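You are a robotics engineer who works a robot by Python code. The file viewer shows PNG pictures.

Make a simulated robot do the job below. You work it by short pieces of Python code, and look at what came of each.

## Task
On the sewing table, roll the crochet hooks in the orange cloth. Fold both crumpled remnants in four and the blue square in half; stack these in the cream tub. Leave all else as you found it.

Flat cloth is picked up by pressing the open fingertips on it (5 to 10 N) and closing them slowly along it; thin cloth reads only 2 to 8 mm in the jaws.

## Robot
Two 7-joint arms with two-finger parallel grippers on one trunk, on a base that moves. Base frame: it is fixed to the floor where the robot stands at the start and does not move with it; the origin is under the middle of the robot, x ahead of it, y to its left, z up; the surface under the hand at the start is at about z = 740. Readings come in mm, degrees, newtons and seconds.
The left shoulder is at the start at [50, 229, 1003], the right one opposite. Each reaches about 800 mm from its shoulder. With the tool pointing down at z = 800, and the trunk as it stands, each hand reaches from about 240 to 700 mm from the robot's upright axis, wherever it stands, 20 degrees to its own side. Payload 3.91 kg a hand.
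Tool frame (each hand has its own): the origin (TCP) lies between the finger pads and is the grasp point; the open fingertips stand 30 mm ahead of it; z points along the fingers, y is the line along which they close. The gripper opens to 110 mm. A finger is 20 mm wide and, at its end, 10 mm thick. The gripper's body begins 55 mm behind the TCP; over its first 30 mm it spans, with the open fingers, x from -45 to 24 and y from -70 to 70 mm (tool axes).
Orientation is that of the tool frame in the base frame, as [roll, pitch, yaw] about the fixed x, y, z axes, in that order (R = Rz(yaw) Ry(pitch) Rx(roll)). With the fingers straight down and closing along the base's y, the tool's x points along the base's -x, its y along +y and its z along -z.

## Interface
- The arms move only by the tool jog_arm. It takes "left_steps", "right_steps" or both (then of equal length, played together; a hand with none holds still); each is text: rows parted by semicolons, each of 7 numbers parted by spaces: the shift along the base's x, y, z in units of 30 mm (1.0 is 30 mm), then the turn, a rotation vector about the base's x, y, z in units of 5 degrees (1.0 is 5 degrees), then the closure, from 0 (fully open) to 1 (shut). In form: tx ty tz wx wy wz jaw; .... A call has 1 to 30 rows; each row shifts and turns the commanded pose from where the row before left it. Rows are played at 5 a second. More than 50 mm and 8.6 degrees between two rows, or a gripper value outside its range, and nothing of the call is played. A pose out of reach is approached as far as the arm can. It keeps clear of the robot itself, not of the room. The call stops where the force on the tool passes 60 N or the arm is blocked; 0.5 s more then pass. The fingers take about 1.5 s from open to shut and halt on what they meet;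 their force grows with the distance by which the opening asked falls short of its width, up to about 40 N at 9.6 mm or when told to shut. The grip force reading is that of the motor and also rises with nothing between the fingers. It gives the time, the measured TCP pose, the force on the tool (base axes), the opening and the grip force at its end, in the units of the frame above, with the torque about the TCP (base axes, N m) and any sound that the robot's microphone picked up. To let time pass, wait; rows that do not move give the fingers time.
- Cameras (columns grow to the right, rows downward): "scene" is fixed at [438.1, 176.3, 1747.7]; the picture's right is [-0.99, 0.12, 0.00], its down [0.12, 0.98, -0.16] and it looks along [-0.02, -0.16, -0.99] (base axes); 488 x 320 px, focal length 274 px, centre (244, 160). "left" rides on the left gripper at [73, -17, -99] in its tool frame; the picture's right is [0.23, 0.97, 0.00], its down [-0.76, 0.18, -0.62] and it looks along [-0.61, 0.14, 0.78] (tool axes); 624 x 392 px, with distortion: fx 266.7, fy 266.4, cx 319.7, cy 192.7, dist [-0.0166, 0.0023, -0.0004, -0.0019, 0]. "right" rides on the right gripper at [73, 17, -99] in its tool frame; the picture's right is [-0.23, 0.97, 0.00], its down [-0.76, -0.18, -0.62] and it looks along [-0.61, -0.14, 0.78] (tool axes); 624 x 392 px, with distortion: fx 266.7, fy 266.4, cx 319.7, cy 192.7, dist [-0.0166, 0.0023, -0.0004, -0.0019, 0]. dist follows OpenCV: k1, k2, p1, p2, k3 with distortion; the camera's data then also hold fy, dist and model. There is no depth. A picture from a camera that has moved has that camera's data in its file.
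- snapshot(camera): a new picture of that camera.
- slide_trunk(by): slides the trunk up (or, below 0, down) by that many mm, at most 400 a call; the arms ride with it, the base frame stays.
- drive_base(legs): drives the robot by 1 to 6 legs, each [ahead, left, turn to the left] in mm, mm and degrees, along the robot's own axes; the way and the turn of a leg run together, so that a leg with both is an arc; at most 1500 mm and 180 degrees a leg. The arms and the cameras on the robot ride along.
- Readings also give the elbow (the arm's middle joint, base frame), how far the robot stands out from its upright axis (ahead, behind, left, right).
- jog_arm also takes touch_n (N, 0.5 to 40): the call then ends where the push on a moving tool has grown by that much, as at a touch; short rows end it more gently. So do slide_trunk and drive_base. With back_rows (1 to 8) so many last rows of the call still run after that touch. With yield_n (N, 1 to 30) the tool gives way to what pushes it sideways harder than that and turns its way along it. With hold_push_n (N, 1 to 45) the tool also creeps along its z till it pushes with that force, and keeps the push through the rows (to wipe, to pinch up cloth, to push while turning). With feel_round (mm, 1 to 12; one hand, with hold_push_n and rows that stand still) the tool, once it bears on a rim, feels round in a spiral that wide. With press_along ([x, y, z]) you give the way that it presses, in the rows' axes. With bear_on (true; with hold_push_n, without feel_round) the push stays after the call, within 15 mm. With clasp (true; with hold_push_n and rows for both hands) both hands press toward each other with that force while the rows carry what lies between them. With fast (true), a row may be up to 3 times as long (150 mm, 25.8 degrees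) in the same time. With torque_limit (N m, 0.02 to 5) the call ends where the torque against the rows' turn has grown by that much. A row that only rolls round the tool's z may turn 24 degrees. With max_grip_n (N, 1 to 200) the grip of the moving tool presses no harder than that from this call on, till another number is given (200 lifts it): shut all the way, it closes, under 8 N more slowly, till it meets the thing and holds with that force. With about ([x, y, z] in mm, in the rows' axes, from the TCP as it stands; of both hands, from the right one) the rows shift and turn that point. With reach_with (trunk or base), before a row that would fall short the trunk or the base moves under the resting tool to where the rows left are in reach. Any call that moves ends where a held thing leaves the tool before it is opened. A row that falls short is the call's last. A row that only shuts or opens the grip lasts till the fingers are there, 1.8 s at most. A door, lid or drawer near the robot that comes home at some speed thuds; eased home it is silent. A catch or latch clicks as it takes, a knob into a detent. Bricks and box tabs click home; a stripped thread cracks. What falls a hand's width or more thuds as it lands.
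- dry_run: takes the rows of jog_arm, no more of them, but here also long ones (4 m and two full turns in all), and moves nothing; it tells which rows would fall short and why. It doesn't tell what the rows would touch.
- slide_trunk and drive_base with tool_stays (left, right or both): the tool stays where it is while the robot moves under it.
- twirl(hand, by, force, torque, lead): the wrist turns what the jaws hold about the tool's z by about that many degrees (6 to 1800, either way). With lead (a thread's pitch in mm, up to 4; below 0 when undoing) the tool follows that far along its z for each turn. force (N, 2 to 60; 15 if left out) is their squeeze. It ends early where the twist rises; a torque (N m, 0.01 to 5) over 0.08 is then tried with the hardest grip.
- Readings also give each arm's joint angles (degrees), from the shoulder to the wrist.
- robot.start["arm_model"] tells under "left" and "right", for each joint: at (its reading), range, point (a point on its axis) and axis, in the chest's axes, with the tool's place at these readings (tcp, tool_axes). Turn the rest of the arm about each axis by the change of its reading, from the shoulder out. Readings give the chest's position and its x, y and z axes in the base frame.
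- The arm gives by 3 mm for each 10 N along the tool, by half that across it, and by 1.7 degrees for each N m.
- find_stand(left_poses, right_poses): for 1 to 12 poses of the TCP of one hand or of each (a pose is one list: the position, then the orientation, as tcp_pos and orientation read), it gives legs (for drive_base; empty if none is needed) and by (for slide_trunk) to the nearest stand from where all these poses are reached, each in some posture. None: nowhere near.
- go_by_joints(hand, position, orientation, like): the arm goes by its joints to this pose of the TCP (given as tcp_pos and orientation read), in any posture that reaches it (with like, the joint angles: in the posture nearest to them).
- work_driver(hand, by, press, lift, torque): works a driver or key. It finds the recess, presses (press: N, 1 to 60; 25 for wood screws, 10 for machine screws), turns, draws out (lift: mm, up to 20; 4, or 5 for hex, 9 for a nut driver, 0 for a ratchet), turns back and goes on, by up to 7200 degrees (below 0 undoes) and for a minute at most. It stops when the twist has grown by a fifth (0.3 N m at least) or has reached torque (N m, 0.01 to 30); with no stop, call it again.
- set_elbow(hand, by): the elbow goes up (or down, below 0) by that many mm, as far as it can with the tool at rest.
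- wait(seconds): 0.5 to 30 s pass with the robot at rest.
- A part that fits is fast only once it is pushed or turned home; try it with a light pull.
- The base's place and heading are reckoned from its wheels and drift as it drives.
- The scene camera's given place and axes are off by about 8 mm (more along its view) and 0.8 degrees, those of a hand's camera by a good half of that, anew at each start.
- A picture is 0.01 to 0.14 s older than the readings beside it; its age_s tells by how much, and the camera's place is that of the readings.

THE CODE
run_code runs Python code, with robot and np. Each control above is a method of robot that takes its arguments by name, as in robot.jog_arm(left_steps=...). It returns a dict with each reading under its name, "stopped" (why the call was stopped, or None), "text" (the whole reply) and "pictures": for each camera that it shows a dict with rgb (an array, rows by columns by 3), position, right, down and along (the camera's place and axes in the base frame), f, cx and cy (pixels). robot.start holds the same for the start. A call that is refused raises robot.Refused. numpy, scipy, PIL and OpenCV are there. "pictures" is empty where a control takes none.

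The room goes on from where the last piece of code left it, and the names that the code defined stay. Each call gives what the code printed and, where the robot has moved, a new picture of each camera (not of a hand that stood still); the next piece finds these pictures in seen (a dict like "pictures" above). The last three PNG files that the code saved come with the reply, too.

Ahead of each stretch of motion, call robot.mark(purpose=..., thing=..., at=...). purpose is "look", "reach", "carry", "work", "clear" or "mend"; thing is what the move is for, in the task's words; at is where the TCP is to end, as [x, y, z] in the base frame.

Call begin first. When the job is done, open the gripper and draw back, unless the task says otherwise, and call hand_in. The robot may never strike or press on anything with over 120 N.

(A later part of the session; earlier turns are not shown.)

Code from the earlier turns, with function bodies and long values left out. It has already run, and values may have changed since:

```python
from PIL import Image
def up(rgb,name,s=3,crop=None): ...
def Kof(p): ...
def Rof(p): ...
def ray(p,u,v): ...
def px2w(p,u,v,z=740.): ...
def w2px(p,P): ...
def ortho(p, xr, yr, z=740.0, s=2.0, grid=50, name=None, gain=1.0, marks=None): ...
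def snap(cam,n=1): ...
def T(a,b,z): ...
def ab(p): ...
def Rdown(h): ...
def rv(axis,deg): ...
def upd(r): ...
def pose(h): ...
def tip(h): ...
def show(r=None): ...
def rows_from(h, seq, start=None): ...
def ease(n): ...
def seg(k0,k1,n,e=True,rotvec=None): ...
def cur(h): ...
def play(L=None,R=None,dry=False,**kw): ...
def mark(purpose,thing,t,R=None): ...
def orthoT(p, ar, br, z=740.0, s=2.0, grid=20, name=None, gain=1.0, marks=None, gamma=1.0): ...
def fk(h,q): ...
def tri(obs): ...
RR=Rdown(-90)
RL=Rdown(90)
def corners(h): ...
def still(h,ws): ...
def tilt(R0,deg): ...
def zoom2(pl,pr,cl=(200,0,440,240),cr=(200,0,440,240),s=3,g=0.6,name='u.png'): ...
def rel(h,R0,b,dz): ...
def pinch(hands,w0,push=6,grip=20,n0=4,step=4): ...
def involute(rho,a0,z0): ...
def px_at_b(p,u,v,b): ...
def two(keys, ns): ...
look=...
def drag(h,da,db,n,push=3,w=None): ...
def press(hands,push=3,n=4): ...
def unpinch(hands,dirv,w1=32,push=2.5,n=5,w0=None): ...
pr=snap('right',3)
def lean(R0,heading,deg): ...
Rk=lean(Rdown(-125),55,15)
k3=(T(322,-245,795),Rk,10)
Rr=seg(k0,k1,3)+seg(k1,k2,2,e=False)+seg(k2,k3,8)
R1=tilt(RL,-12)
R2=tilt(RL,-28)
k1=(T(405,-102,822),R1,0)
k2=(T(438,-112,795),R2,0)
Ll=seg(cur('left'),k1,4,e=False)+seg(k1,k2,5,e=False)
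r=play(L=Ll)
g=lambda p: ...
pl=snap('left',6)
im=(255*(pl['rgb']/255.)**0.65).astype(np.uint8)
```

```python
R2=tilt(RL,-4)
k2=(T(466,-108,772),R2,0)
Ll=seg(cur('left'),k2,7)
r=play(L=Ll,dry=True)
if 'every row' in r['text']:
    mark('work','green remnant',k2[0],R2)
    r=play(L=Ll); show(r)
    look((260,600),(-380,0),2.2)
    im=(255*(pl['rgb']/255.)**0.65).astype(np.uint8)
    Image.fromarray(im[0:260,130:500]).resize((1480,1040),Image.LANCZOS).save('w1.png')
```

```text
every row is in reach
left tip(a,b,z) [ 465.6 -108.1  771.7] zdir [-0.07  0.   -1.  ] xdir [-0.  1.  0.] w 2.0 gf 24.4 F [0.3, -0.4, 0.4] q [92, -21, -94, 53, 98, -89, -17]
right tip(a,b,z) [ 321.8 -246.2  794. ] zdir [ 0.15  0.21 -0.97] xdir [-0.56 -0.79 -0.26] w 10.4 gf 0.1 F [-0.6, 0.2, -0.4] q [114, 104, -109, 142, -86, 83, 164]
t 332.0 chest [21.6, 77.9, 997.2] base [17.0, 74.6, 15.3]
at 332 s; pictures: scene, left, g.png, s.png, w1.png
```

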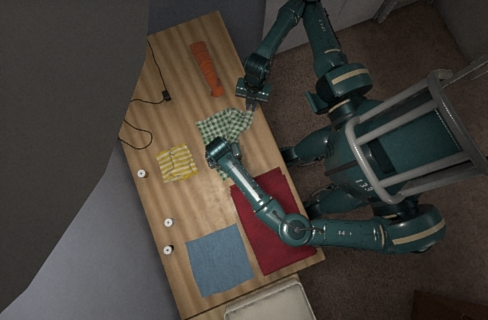

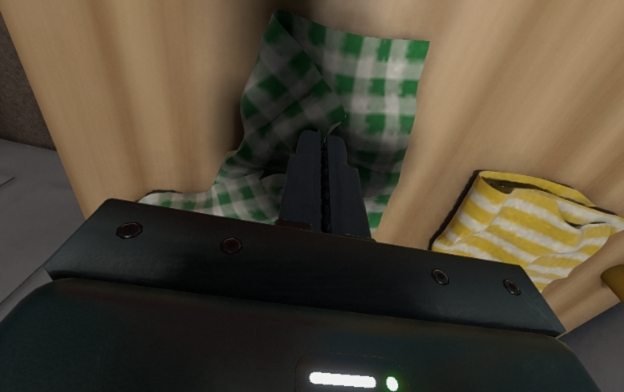

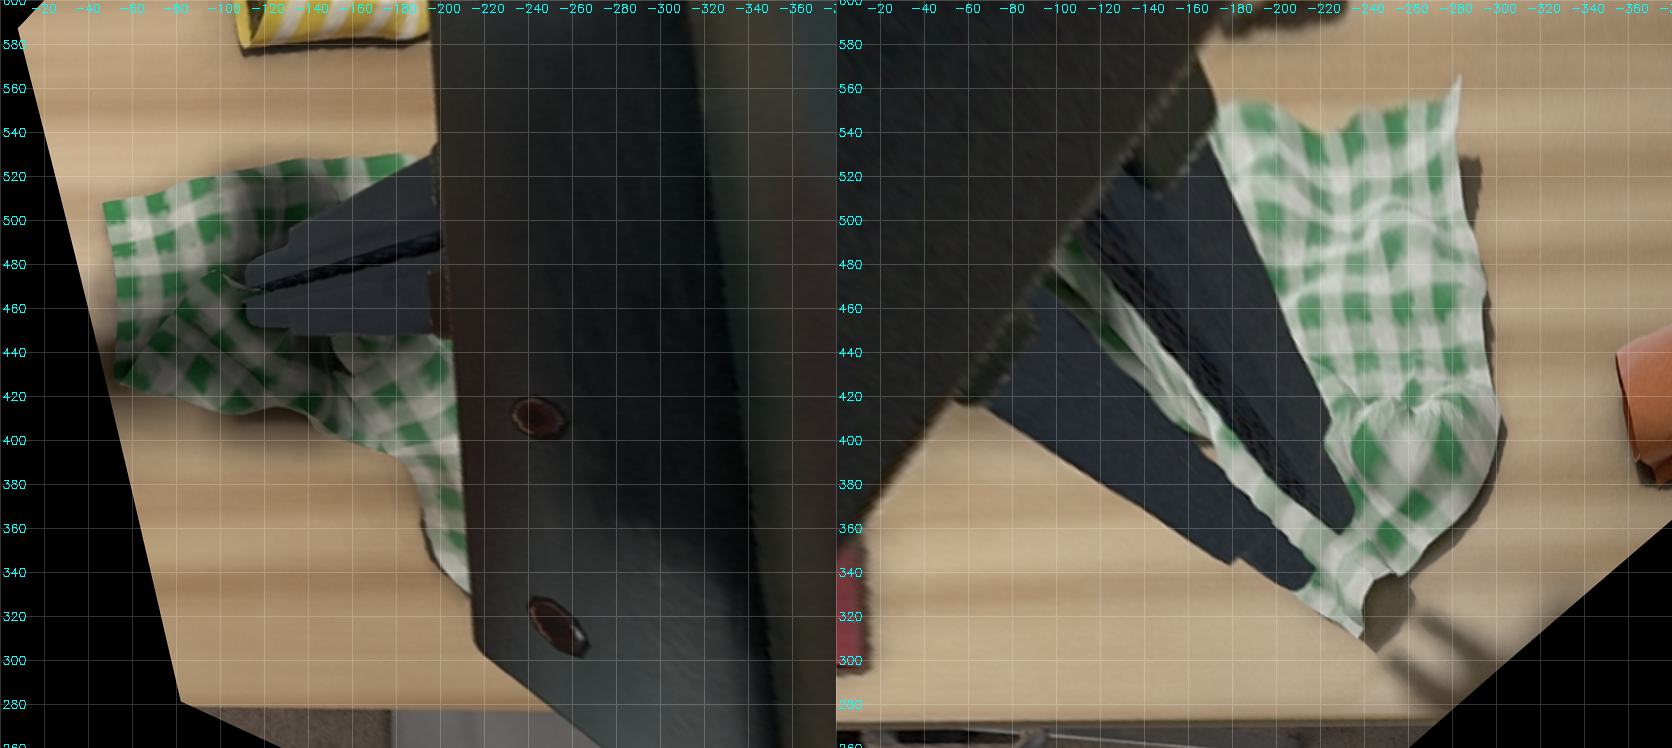

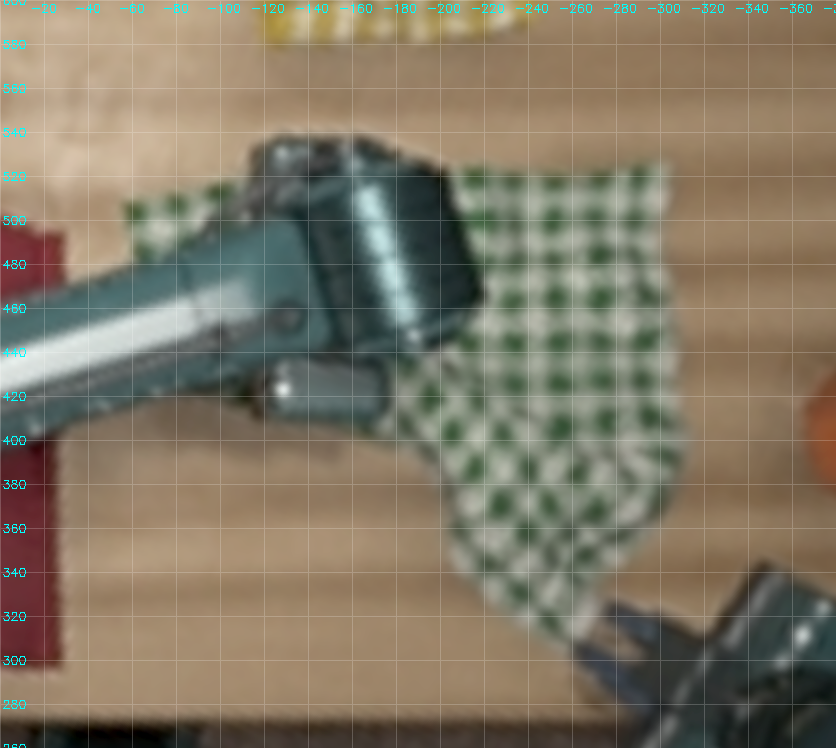

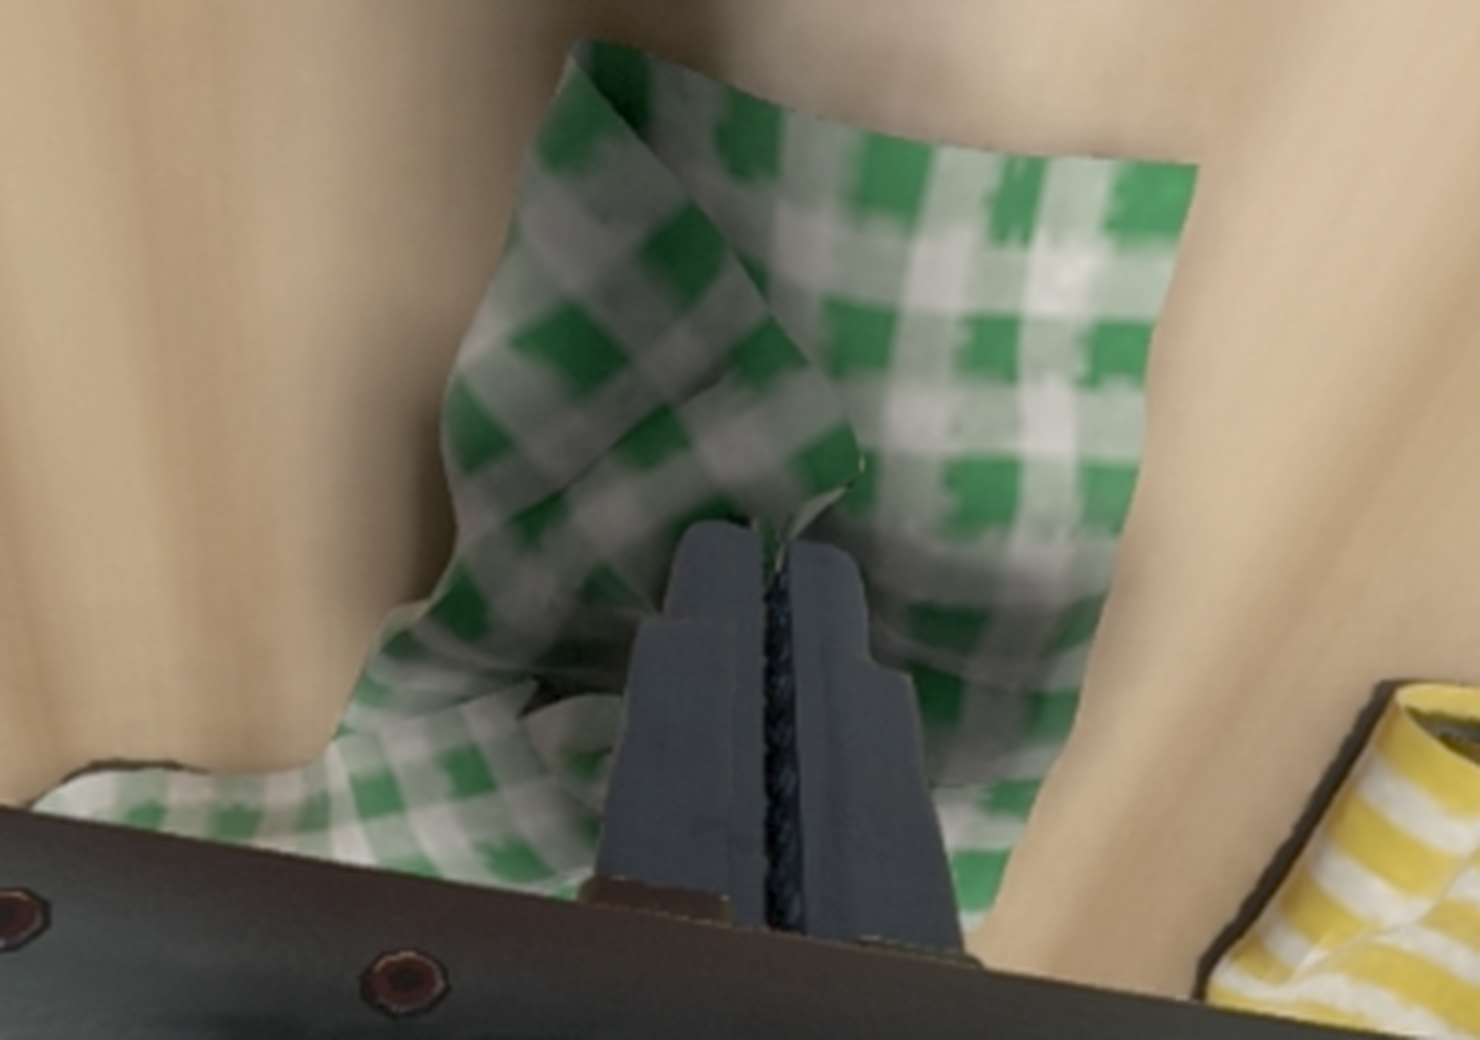

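```python
k1=(T(466,-108,768),tilt(RL,-4),26)
k2=(T(464,-106,795),RL,32)
k3=(T(420,-88,815),RL,34)
Ll=seg(cur('left'),k1,3)+seg(k1,k2,2,e=False)+seg(k2,k3,5)
r=play(L=Ll,dry=True)
if 'every row' in r['text']:
    mark('reach','green remnant near-left corner',k3[0],RL)
    r=play(L=Ll); show(r)
    look((260,600),(-380,0),2.2)
    im=(255*(pl['rgb']/255.)**0.65).astype(np.uint8)
    Image.fromarray(im[0:260,130:500]).resize((1480,1040),Image.LANCZOS).save('w1.png')
```

```text
every row is in reach
left tip(a,b,z) [419.5 -86.9 815.9] zdir [-0.  0. -1.] xdir [0. 1. 0.] w 32.5 gf 0.0 F [0.2, -0.5, -0.1] q [98, -13, -91, 75, 98, -89, -3]
right tip(a,b,z) [ 321.7 -246.2  794. ] zdir [ 0.15  0.21 -0.97] xdir [-0.56 -0.79 -0.26] w 10.4 gf 0.0 F [-0.3, 0.3, -0.3] q [114, 104, -109, 142, -86, 83, 164]
t 334.4 chest [21.4, 77.8, 998.2] base [17.0, 74.6, 15.3]
at 334 s; pictures: scene, left, g.png, s.png, w1.png
```

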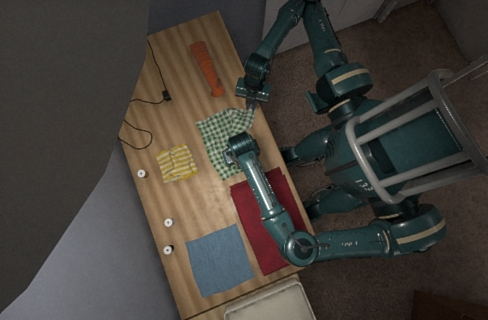

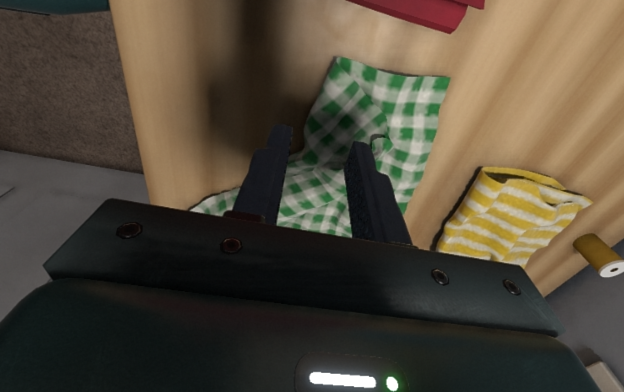

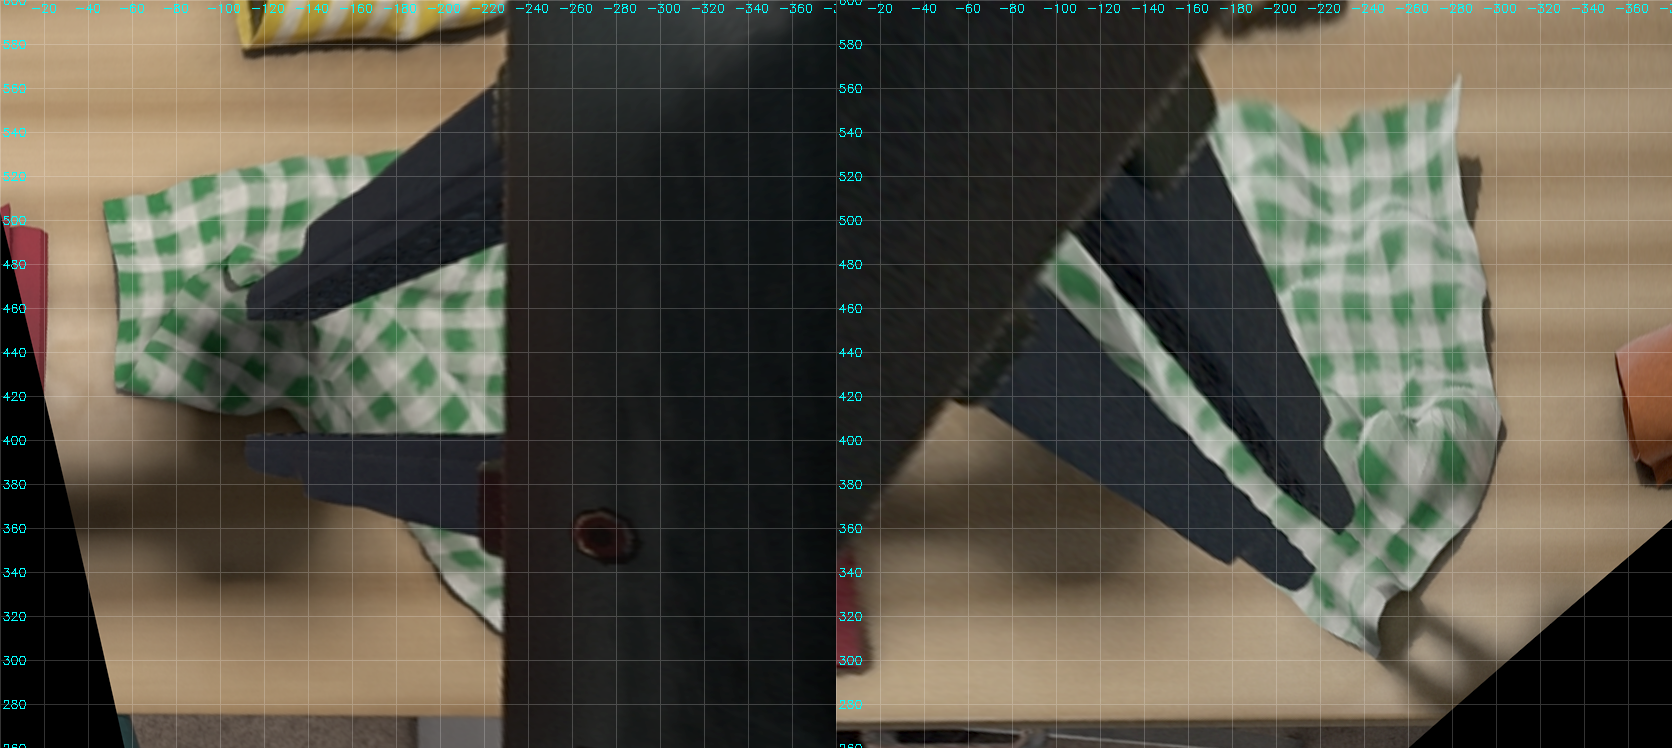

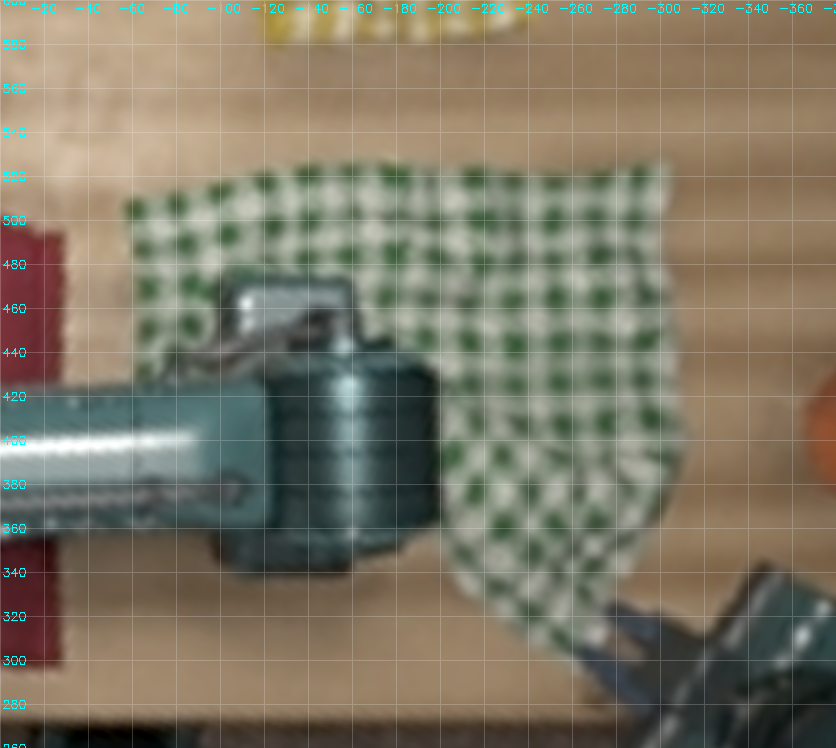

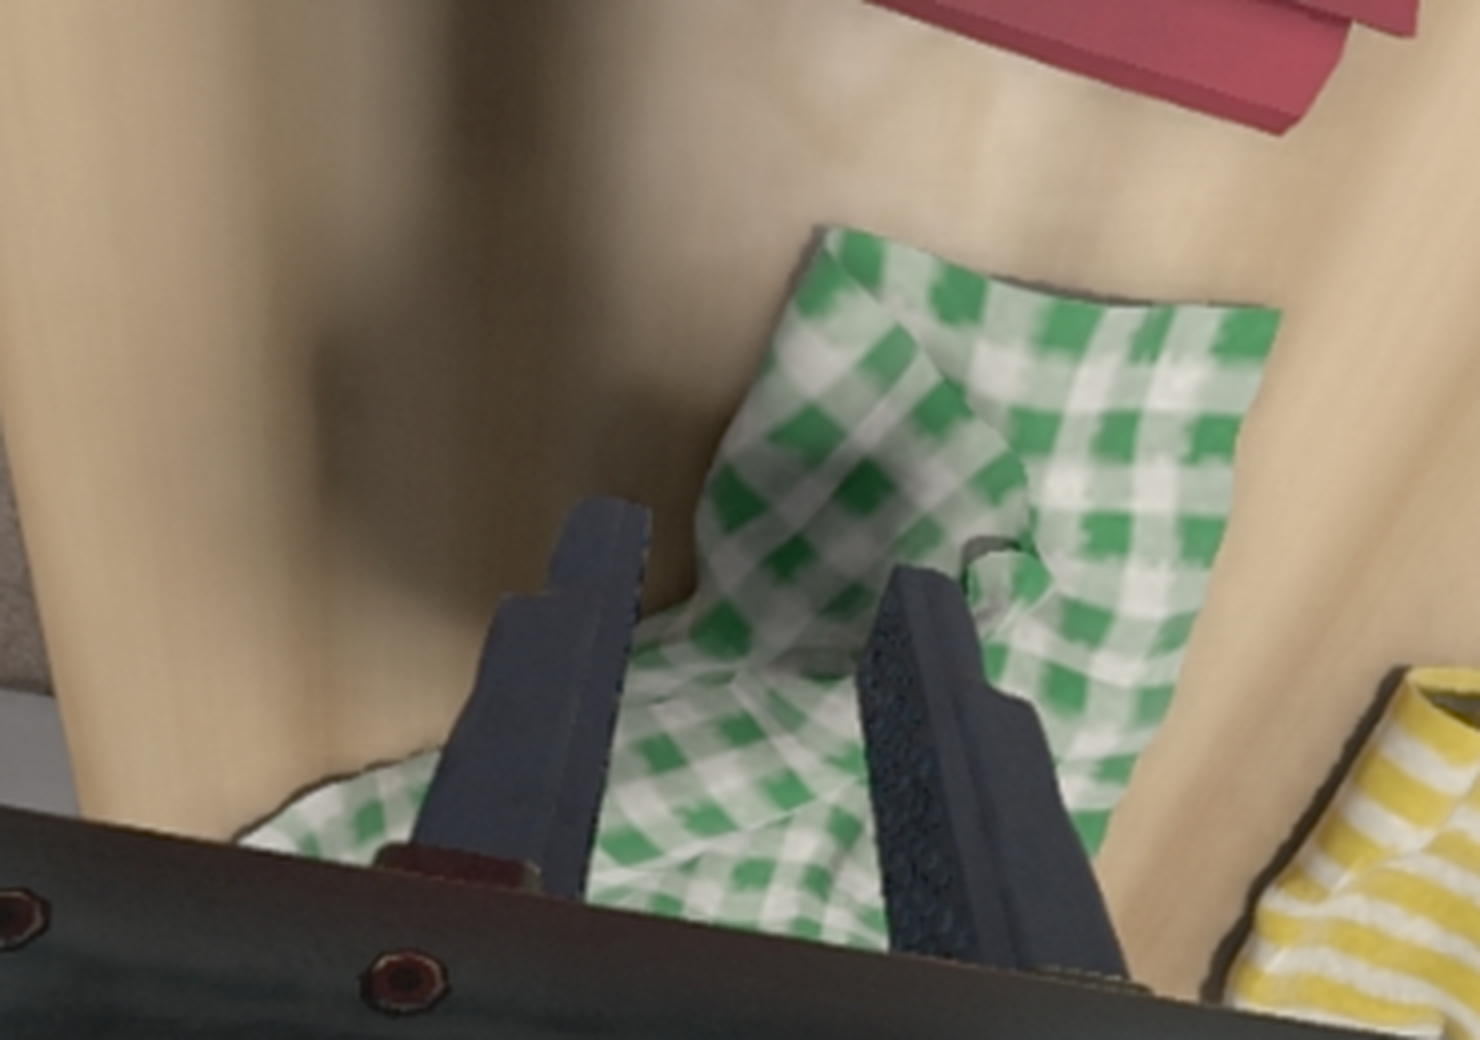

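```python
k1=(T(445,-108,810),RL,64)
Ll=seg(cur('left'),k1,4)
r=play(L=Ll,dry=True)
if 'every row' in r['text']:
    mark('reach','green remnant near-left corner',k1[0],RL)
    r=play(L=Ll); show(r)
    pl=snap('left',6)
    orthoT(pl,(340,540),(-260,-40),z=745,s=5,name='g.png',gamma=0.75)
    im=(255*(pl['rgb']/255.)**0.7).astype(np.uint8)
    Image.fromarray(im[40:250,190:450]).resize((1300,1050),Image.LANCZOS).save('w1.png')
```

```text
every row is in reach
left tip(a,b,z) [ 444.6 -108.7  808.9] zdir [-0. -0. -1.] xdir [-0.  1.  0.] w 63.8 gf 0.0 F [0.2, -0.2, 0.1] q [96, -18, -92, 63, 97, -89, -9]
right tip(a,b,z) [ 321.8 -246.1  794. ] zdir [ 0.15  0.21 -0.97] xdir [-0.56 -0.79 -0.26] w 10.4 gf 0.1 F [-0.5, 0.4, -0.2] q [114, 104, -109, 142, -86, 83, 164]
t 335.7 chest [21.4, 77.8, 998.2] base [17.0, 74.6, 15.3]
at 336 s; pictures: scene, left, g.png, w1.png
```

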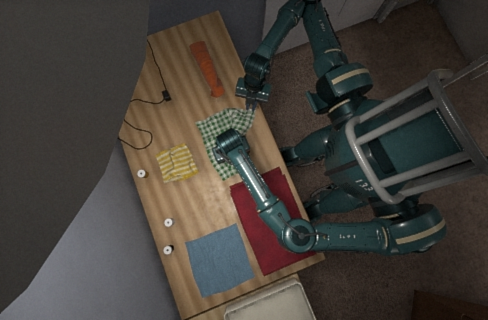

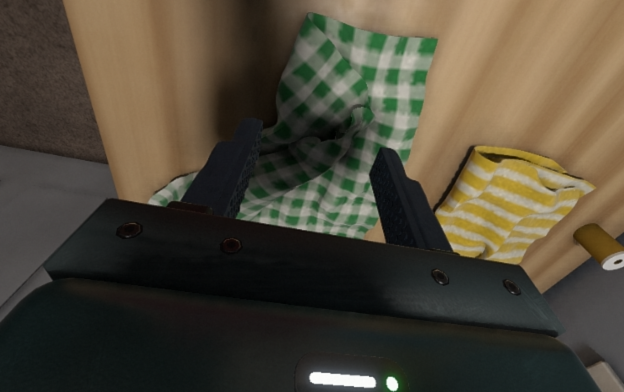

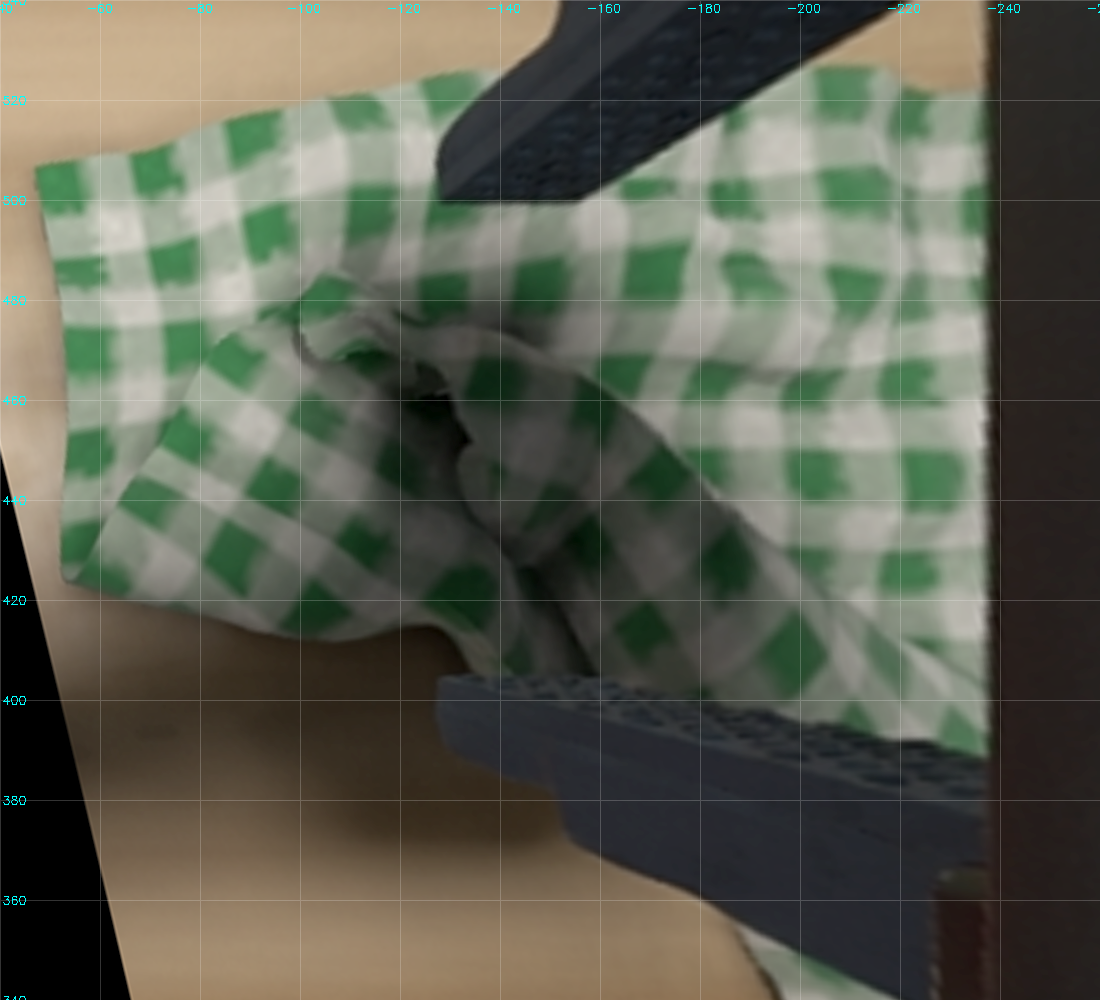

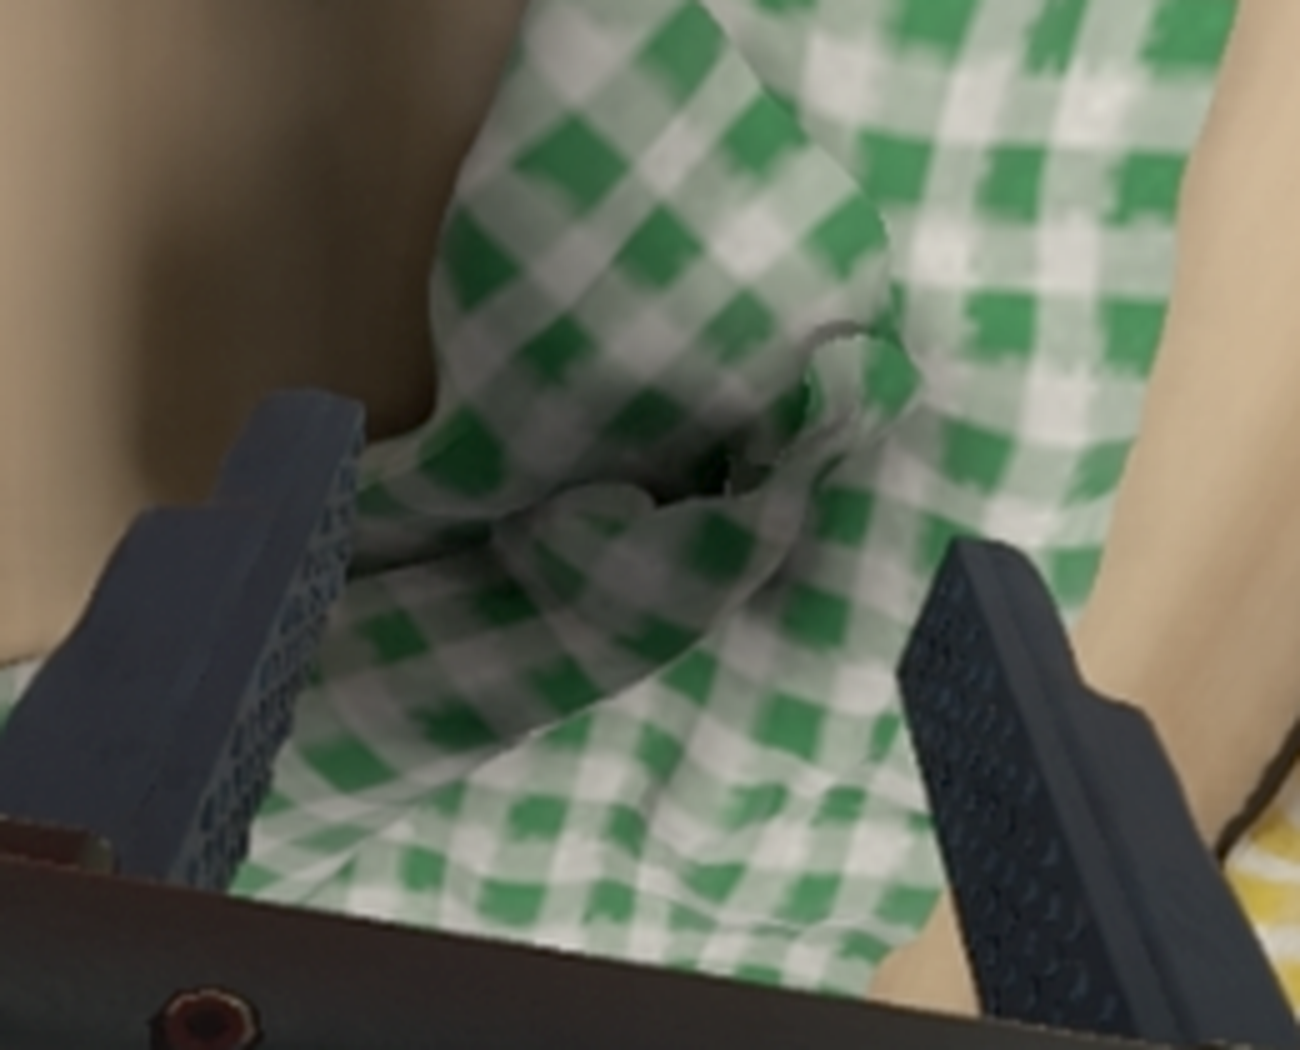

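```python
kl=(T(486,-62,775),RL,32); kr=(T(503,-281,782),RR,32)
L,R=two([(kl,kr)],[(10,True)])
r=play(L=L,R=R,dry=True)
if 'every row' in r['text']:
    mark('reach','green remnant far corners',T(486,-62,739),RL)
    r=play(L=L,R=R); show(r)
    look((400,600),(-340,-10),2.6)
```

```text
every row is in reach
left tip(a,b,z) [487.1 -61.4 775.6] zdir [ 0. -0. -1.] xdir [0. 1. 0.] w 33.9 gf 0.1 F [0.2, -0.3, 0.1] q [94, -11, -96, 65, 96, -86, -15]
right tip(a,b,z) [ 503.6 -280.6  782. ] zdir [-0.  0. -1.] xdir [-0. -1. -0.] w 30.7 gf 0.0 F [-0.3, 0.1, -0.5] q [107, 63, -111, 98, -83, 83, 123]
t 338.1 chest [21.3, 77.8, 998.9] base [17.0, 74.6, 15.3]
at 338 s; pictures: scene, right, left, g.png, s.png
```

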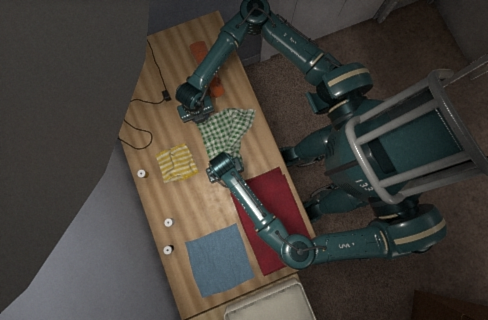

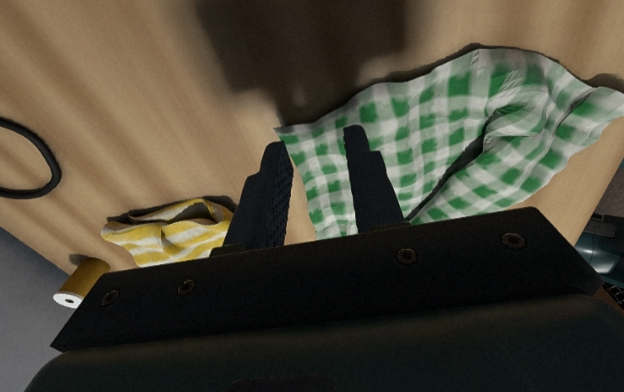

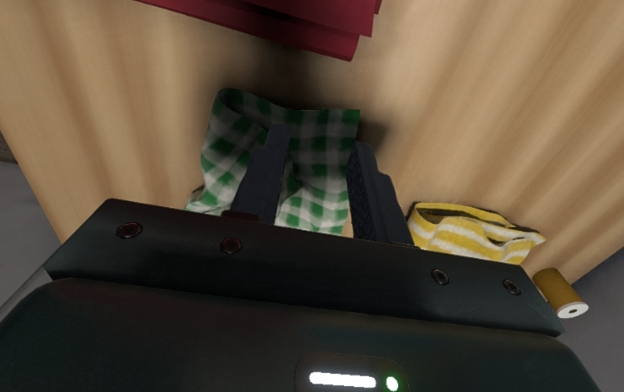

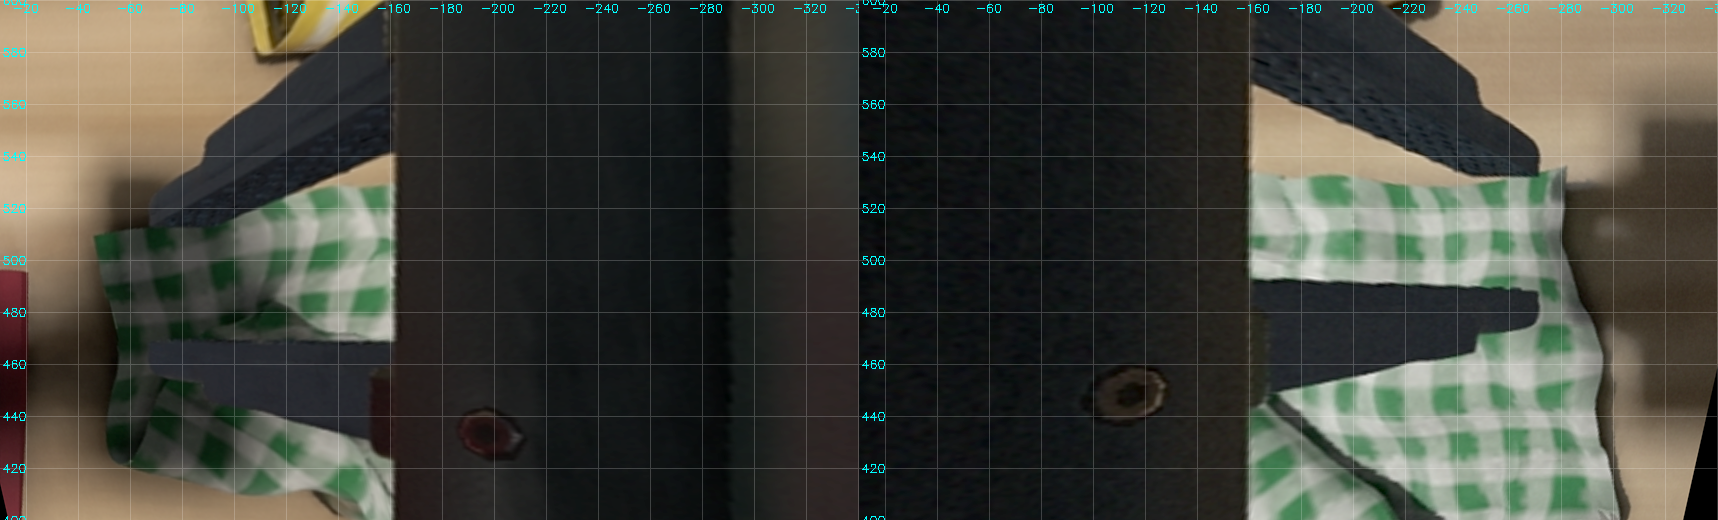

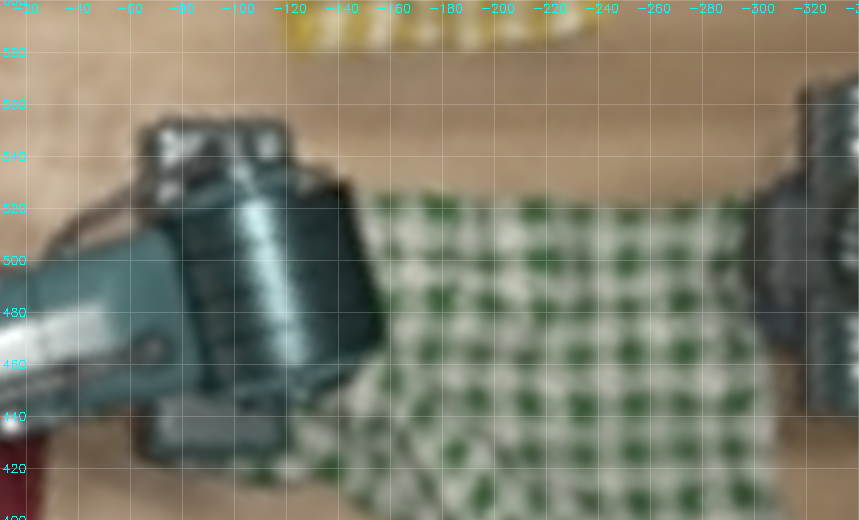

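```python
kl=(T(488,-63,741.5),RL,32); kr=(T(504,-279,739.5),RR,32)
L,R=two([(kl,kr)],[(5,True)])
mark('reach','green remnant far corners',kl[0],RL)
r=play(L=L,R=R)
r=pinch(['left','right'],32,push=6,grip=25)
look((400,600),(-340,-10),2.6)
```

```text
pressed {'left': 6.4, 'right': 7.8} {'left': array([486.8, -63.9, 739.1]), 'right': array([ 503.8, -279.1,  737. ])}
left tip(a,b,z) [486.5 -63.8 739. ] zdir [ 0.   -0.01 -1.  ] xdir [-0.    1.   -0.01] w 0.0 gf 31.8 F [-0.8, -0.5, 6.1] q [89, -11, -97, 64, 93, -83, -15]
right tip(a,b,z) [ 504.3 -278.8  737. ] zdir [ 0.01  0.   -1.  ] xdir [ 0. -1.  0.] w 1.7 gf 24.1 F [-1.1, -0.9, 7.0] q [101, 63, -112, 98, -87, 77, 124]
t 348.4 chest [20.6, 78.0, 998.8] base [17.0, 74.5, 15.2]
at 348 s; pictures: scene, right, left, g.png, s.png
```

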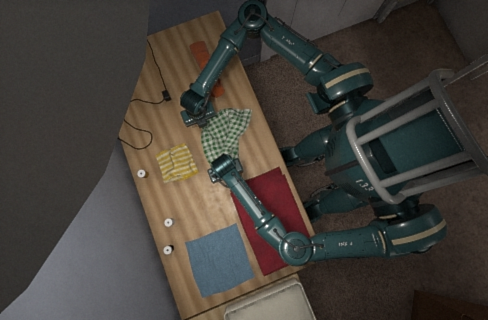

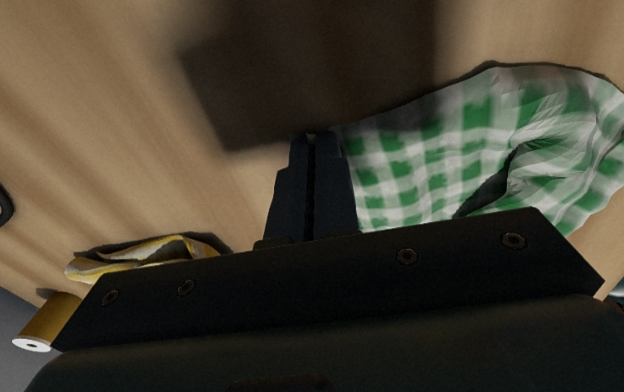

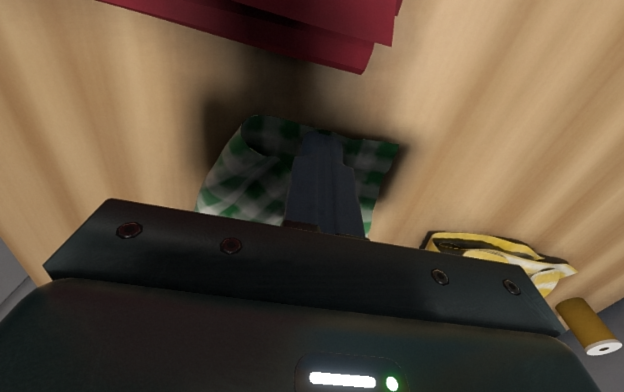

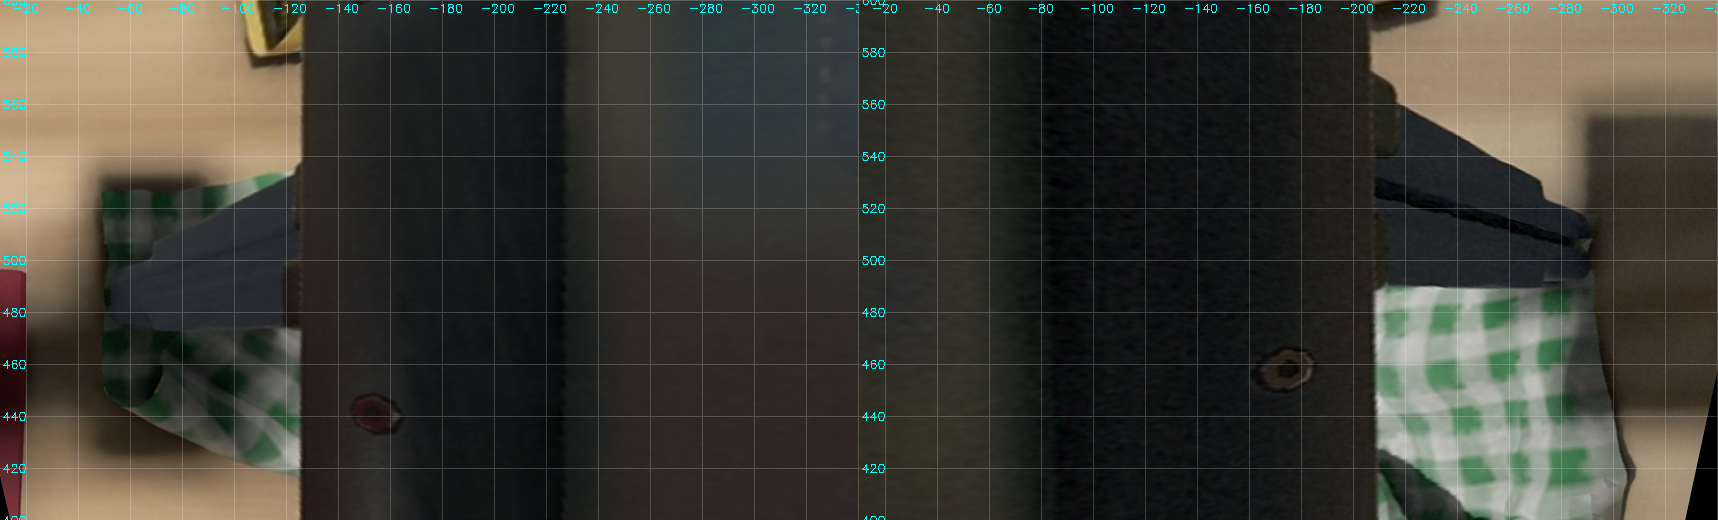

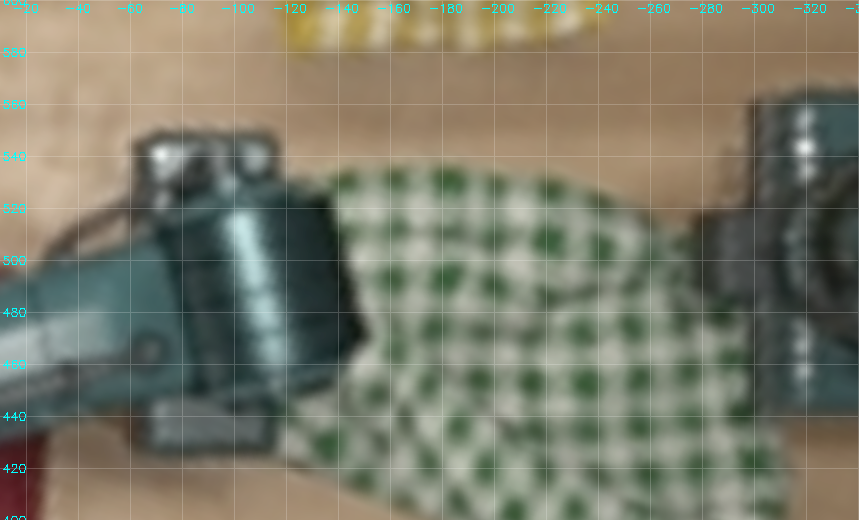

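```python
k0=cur('left')
k1=(T(488,-63,751),RL,14); k2=(T(501,-61,751),RL,38); k3=(T(501,-61,741.5),RL,38)
Ll=seg(k0,k1,2)+seg(k1,k2,3)+seg(k2,k3,3)
mark('mend','green remnant far-left corner',k3[0],RL)
r=play(L=Ll)
pl=snap('left',3); orthoT(pl,(420,560),(-140,-20),z=740,s=5,name='w1.png',gamma=0.7)
show(r)
```

```text
left tip(a,b,z) [501.9 -60.8 739.3] zdir [-0.  0. -1.] xdir [-0.  1.  0.] w 38.3 gf 0.0 F [0.7, -0.6, 1.1] q [89, -12, -97, 60, 92, -84, -18]
right tip(a,b,z) [ 504.3 -278.8  737. ] zdir [ 0.01  0.   -1.  ] xdir [ 0. -1.  0.] w 1.7 gf 24.0 F [-1.4, -0.8, 7.5] q [101, 63, -112, 98, -87, 77, 124]
t 350.5 chest [20.9, 78.0, 998.7] base [17.0, 74.6, 15.3]
at 350 s; pictures: scene, left, w1.png
```

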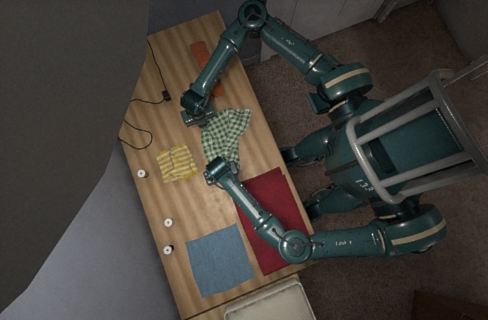

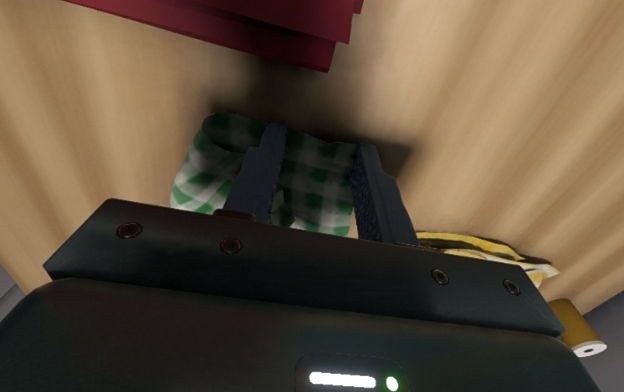

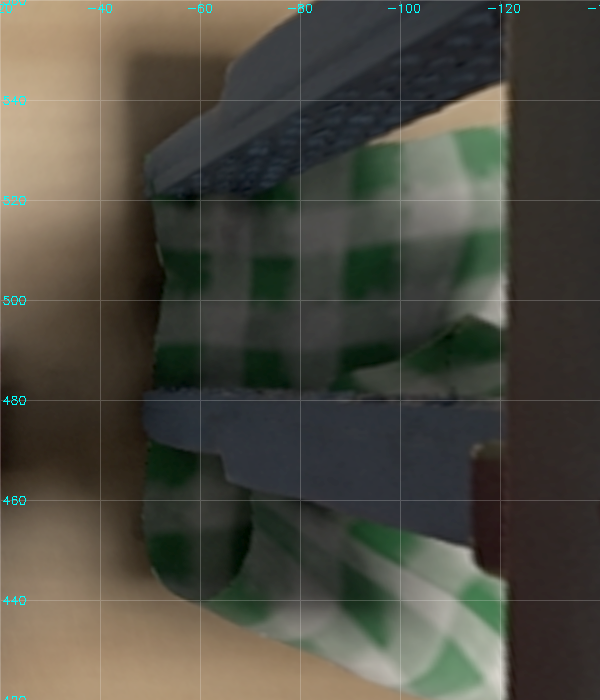

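```python
r=pinch(['left'],38,push=8,grip=25)
pl=snap('left',3); orthoT(pl,(420,560),(-140,-20),z=740,s=5,name='w1.png',gamma=0.7)
```

```text
pressed {'left': 7.6} {'left': array([502. , -60.9, 739.1])}
left tip(a,b,z) [502.4 -60.7 739.1] zdir [ 0. -0. -1.] xdir [ 0.  1. -0.] w 1.7 gf 26.3 F [0.3, 0.0, 7.4] q [89, -12, -97, 60, 92, -84, -18]
right tip(a,b,z) [ 504.3 -278.8  737. ] zdir [ 0.01  0.   -1.  ] xdir [ 0. -1.  0.] w 1.7 gf 24.6 F [-0.9, -0.9, 6.9] q [101, 63, -112, 98, -87, 77, 124]
t 364.2 chest [20.6, 78.0, 998.7] base [17.0, 74.6, 15.3]
at 364 s; pictures: scene, left, w1.png
```

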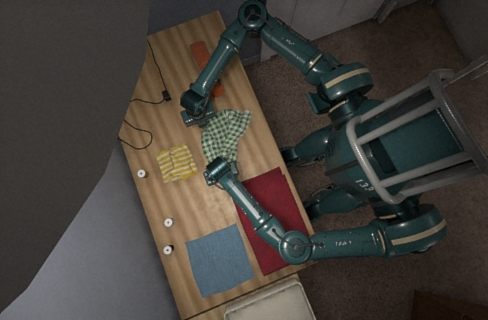

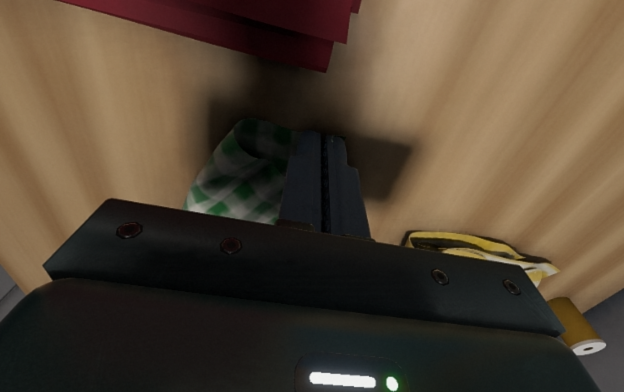

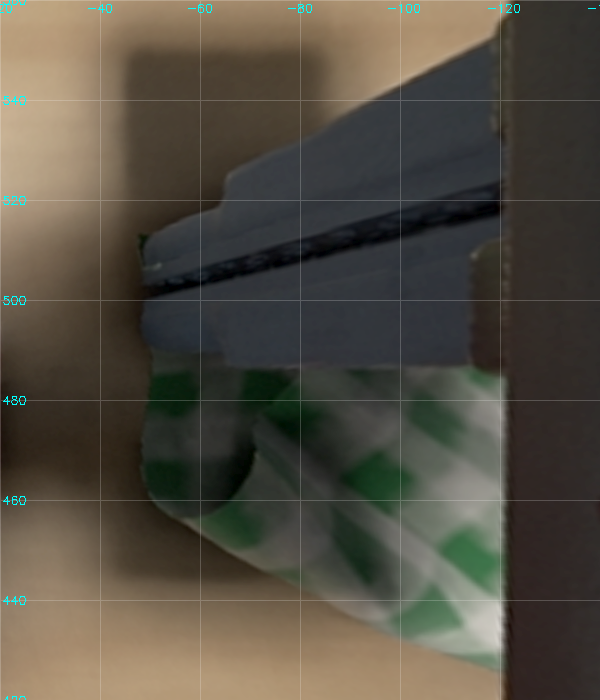

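```python
def LR(a,z,t,bl=-60,br=-281,w=0,da=0): return ((T(a,bl,z+2),tilt(RL,t),w),(T(a+da,br,z),tilt(RR,t),w))
L,R=two([LR(497,775,3),LR(490,880,16),LR(505,968,30)],[(3,False),(5,False),(6,False)])
r=play(L=L,R=R,dry=True)
if 'every row' in r['text']:
    mark('work','green remnant',L[-1][0],L[-1][1])
    r=play(L=L,R=R); show(r)
    pl,pr,ps=snap('left',3),snap('right',3),snap('scene',3)
    Image.fromarray(np.vstack([g(pl),g(pr)])).resize((1092,1372),Image.BICUBIC).save('w1.png')
    orthoT(ps,(300,620),(-400,0),z=800,s=2.2,name='s.png',gamma=0.8)
```

```text
every row is in reach
left tip(a,b,z) [504.  -59.4 965.5] zdir [ 0.5   0.   -0.87] xdir [0. 1. 0.] w 1.7 gf 26.3 F [0.6, -0.5, 0.5] q [116, -8, -88, 79, 86, -92, -4]
right tip(a,b,z) [ 504.7 -281.5  964.5] zdir [ 0.5  -0.   -0.87] xdir [-0. -1.  0.] w 1.7 gf 24.2 F [0.0, 0.3, -0.2] q [125, 76, -98, 115, -91, 86, 129]
t 367.5 chest [21.4, 77.9, 998.7] base [17.0, 74.6, 15.3]
at 369 s; pictures: scene, right, left, w1.png, s.png
```

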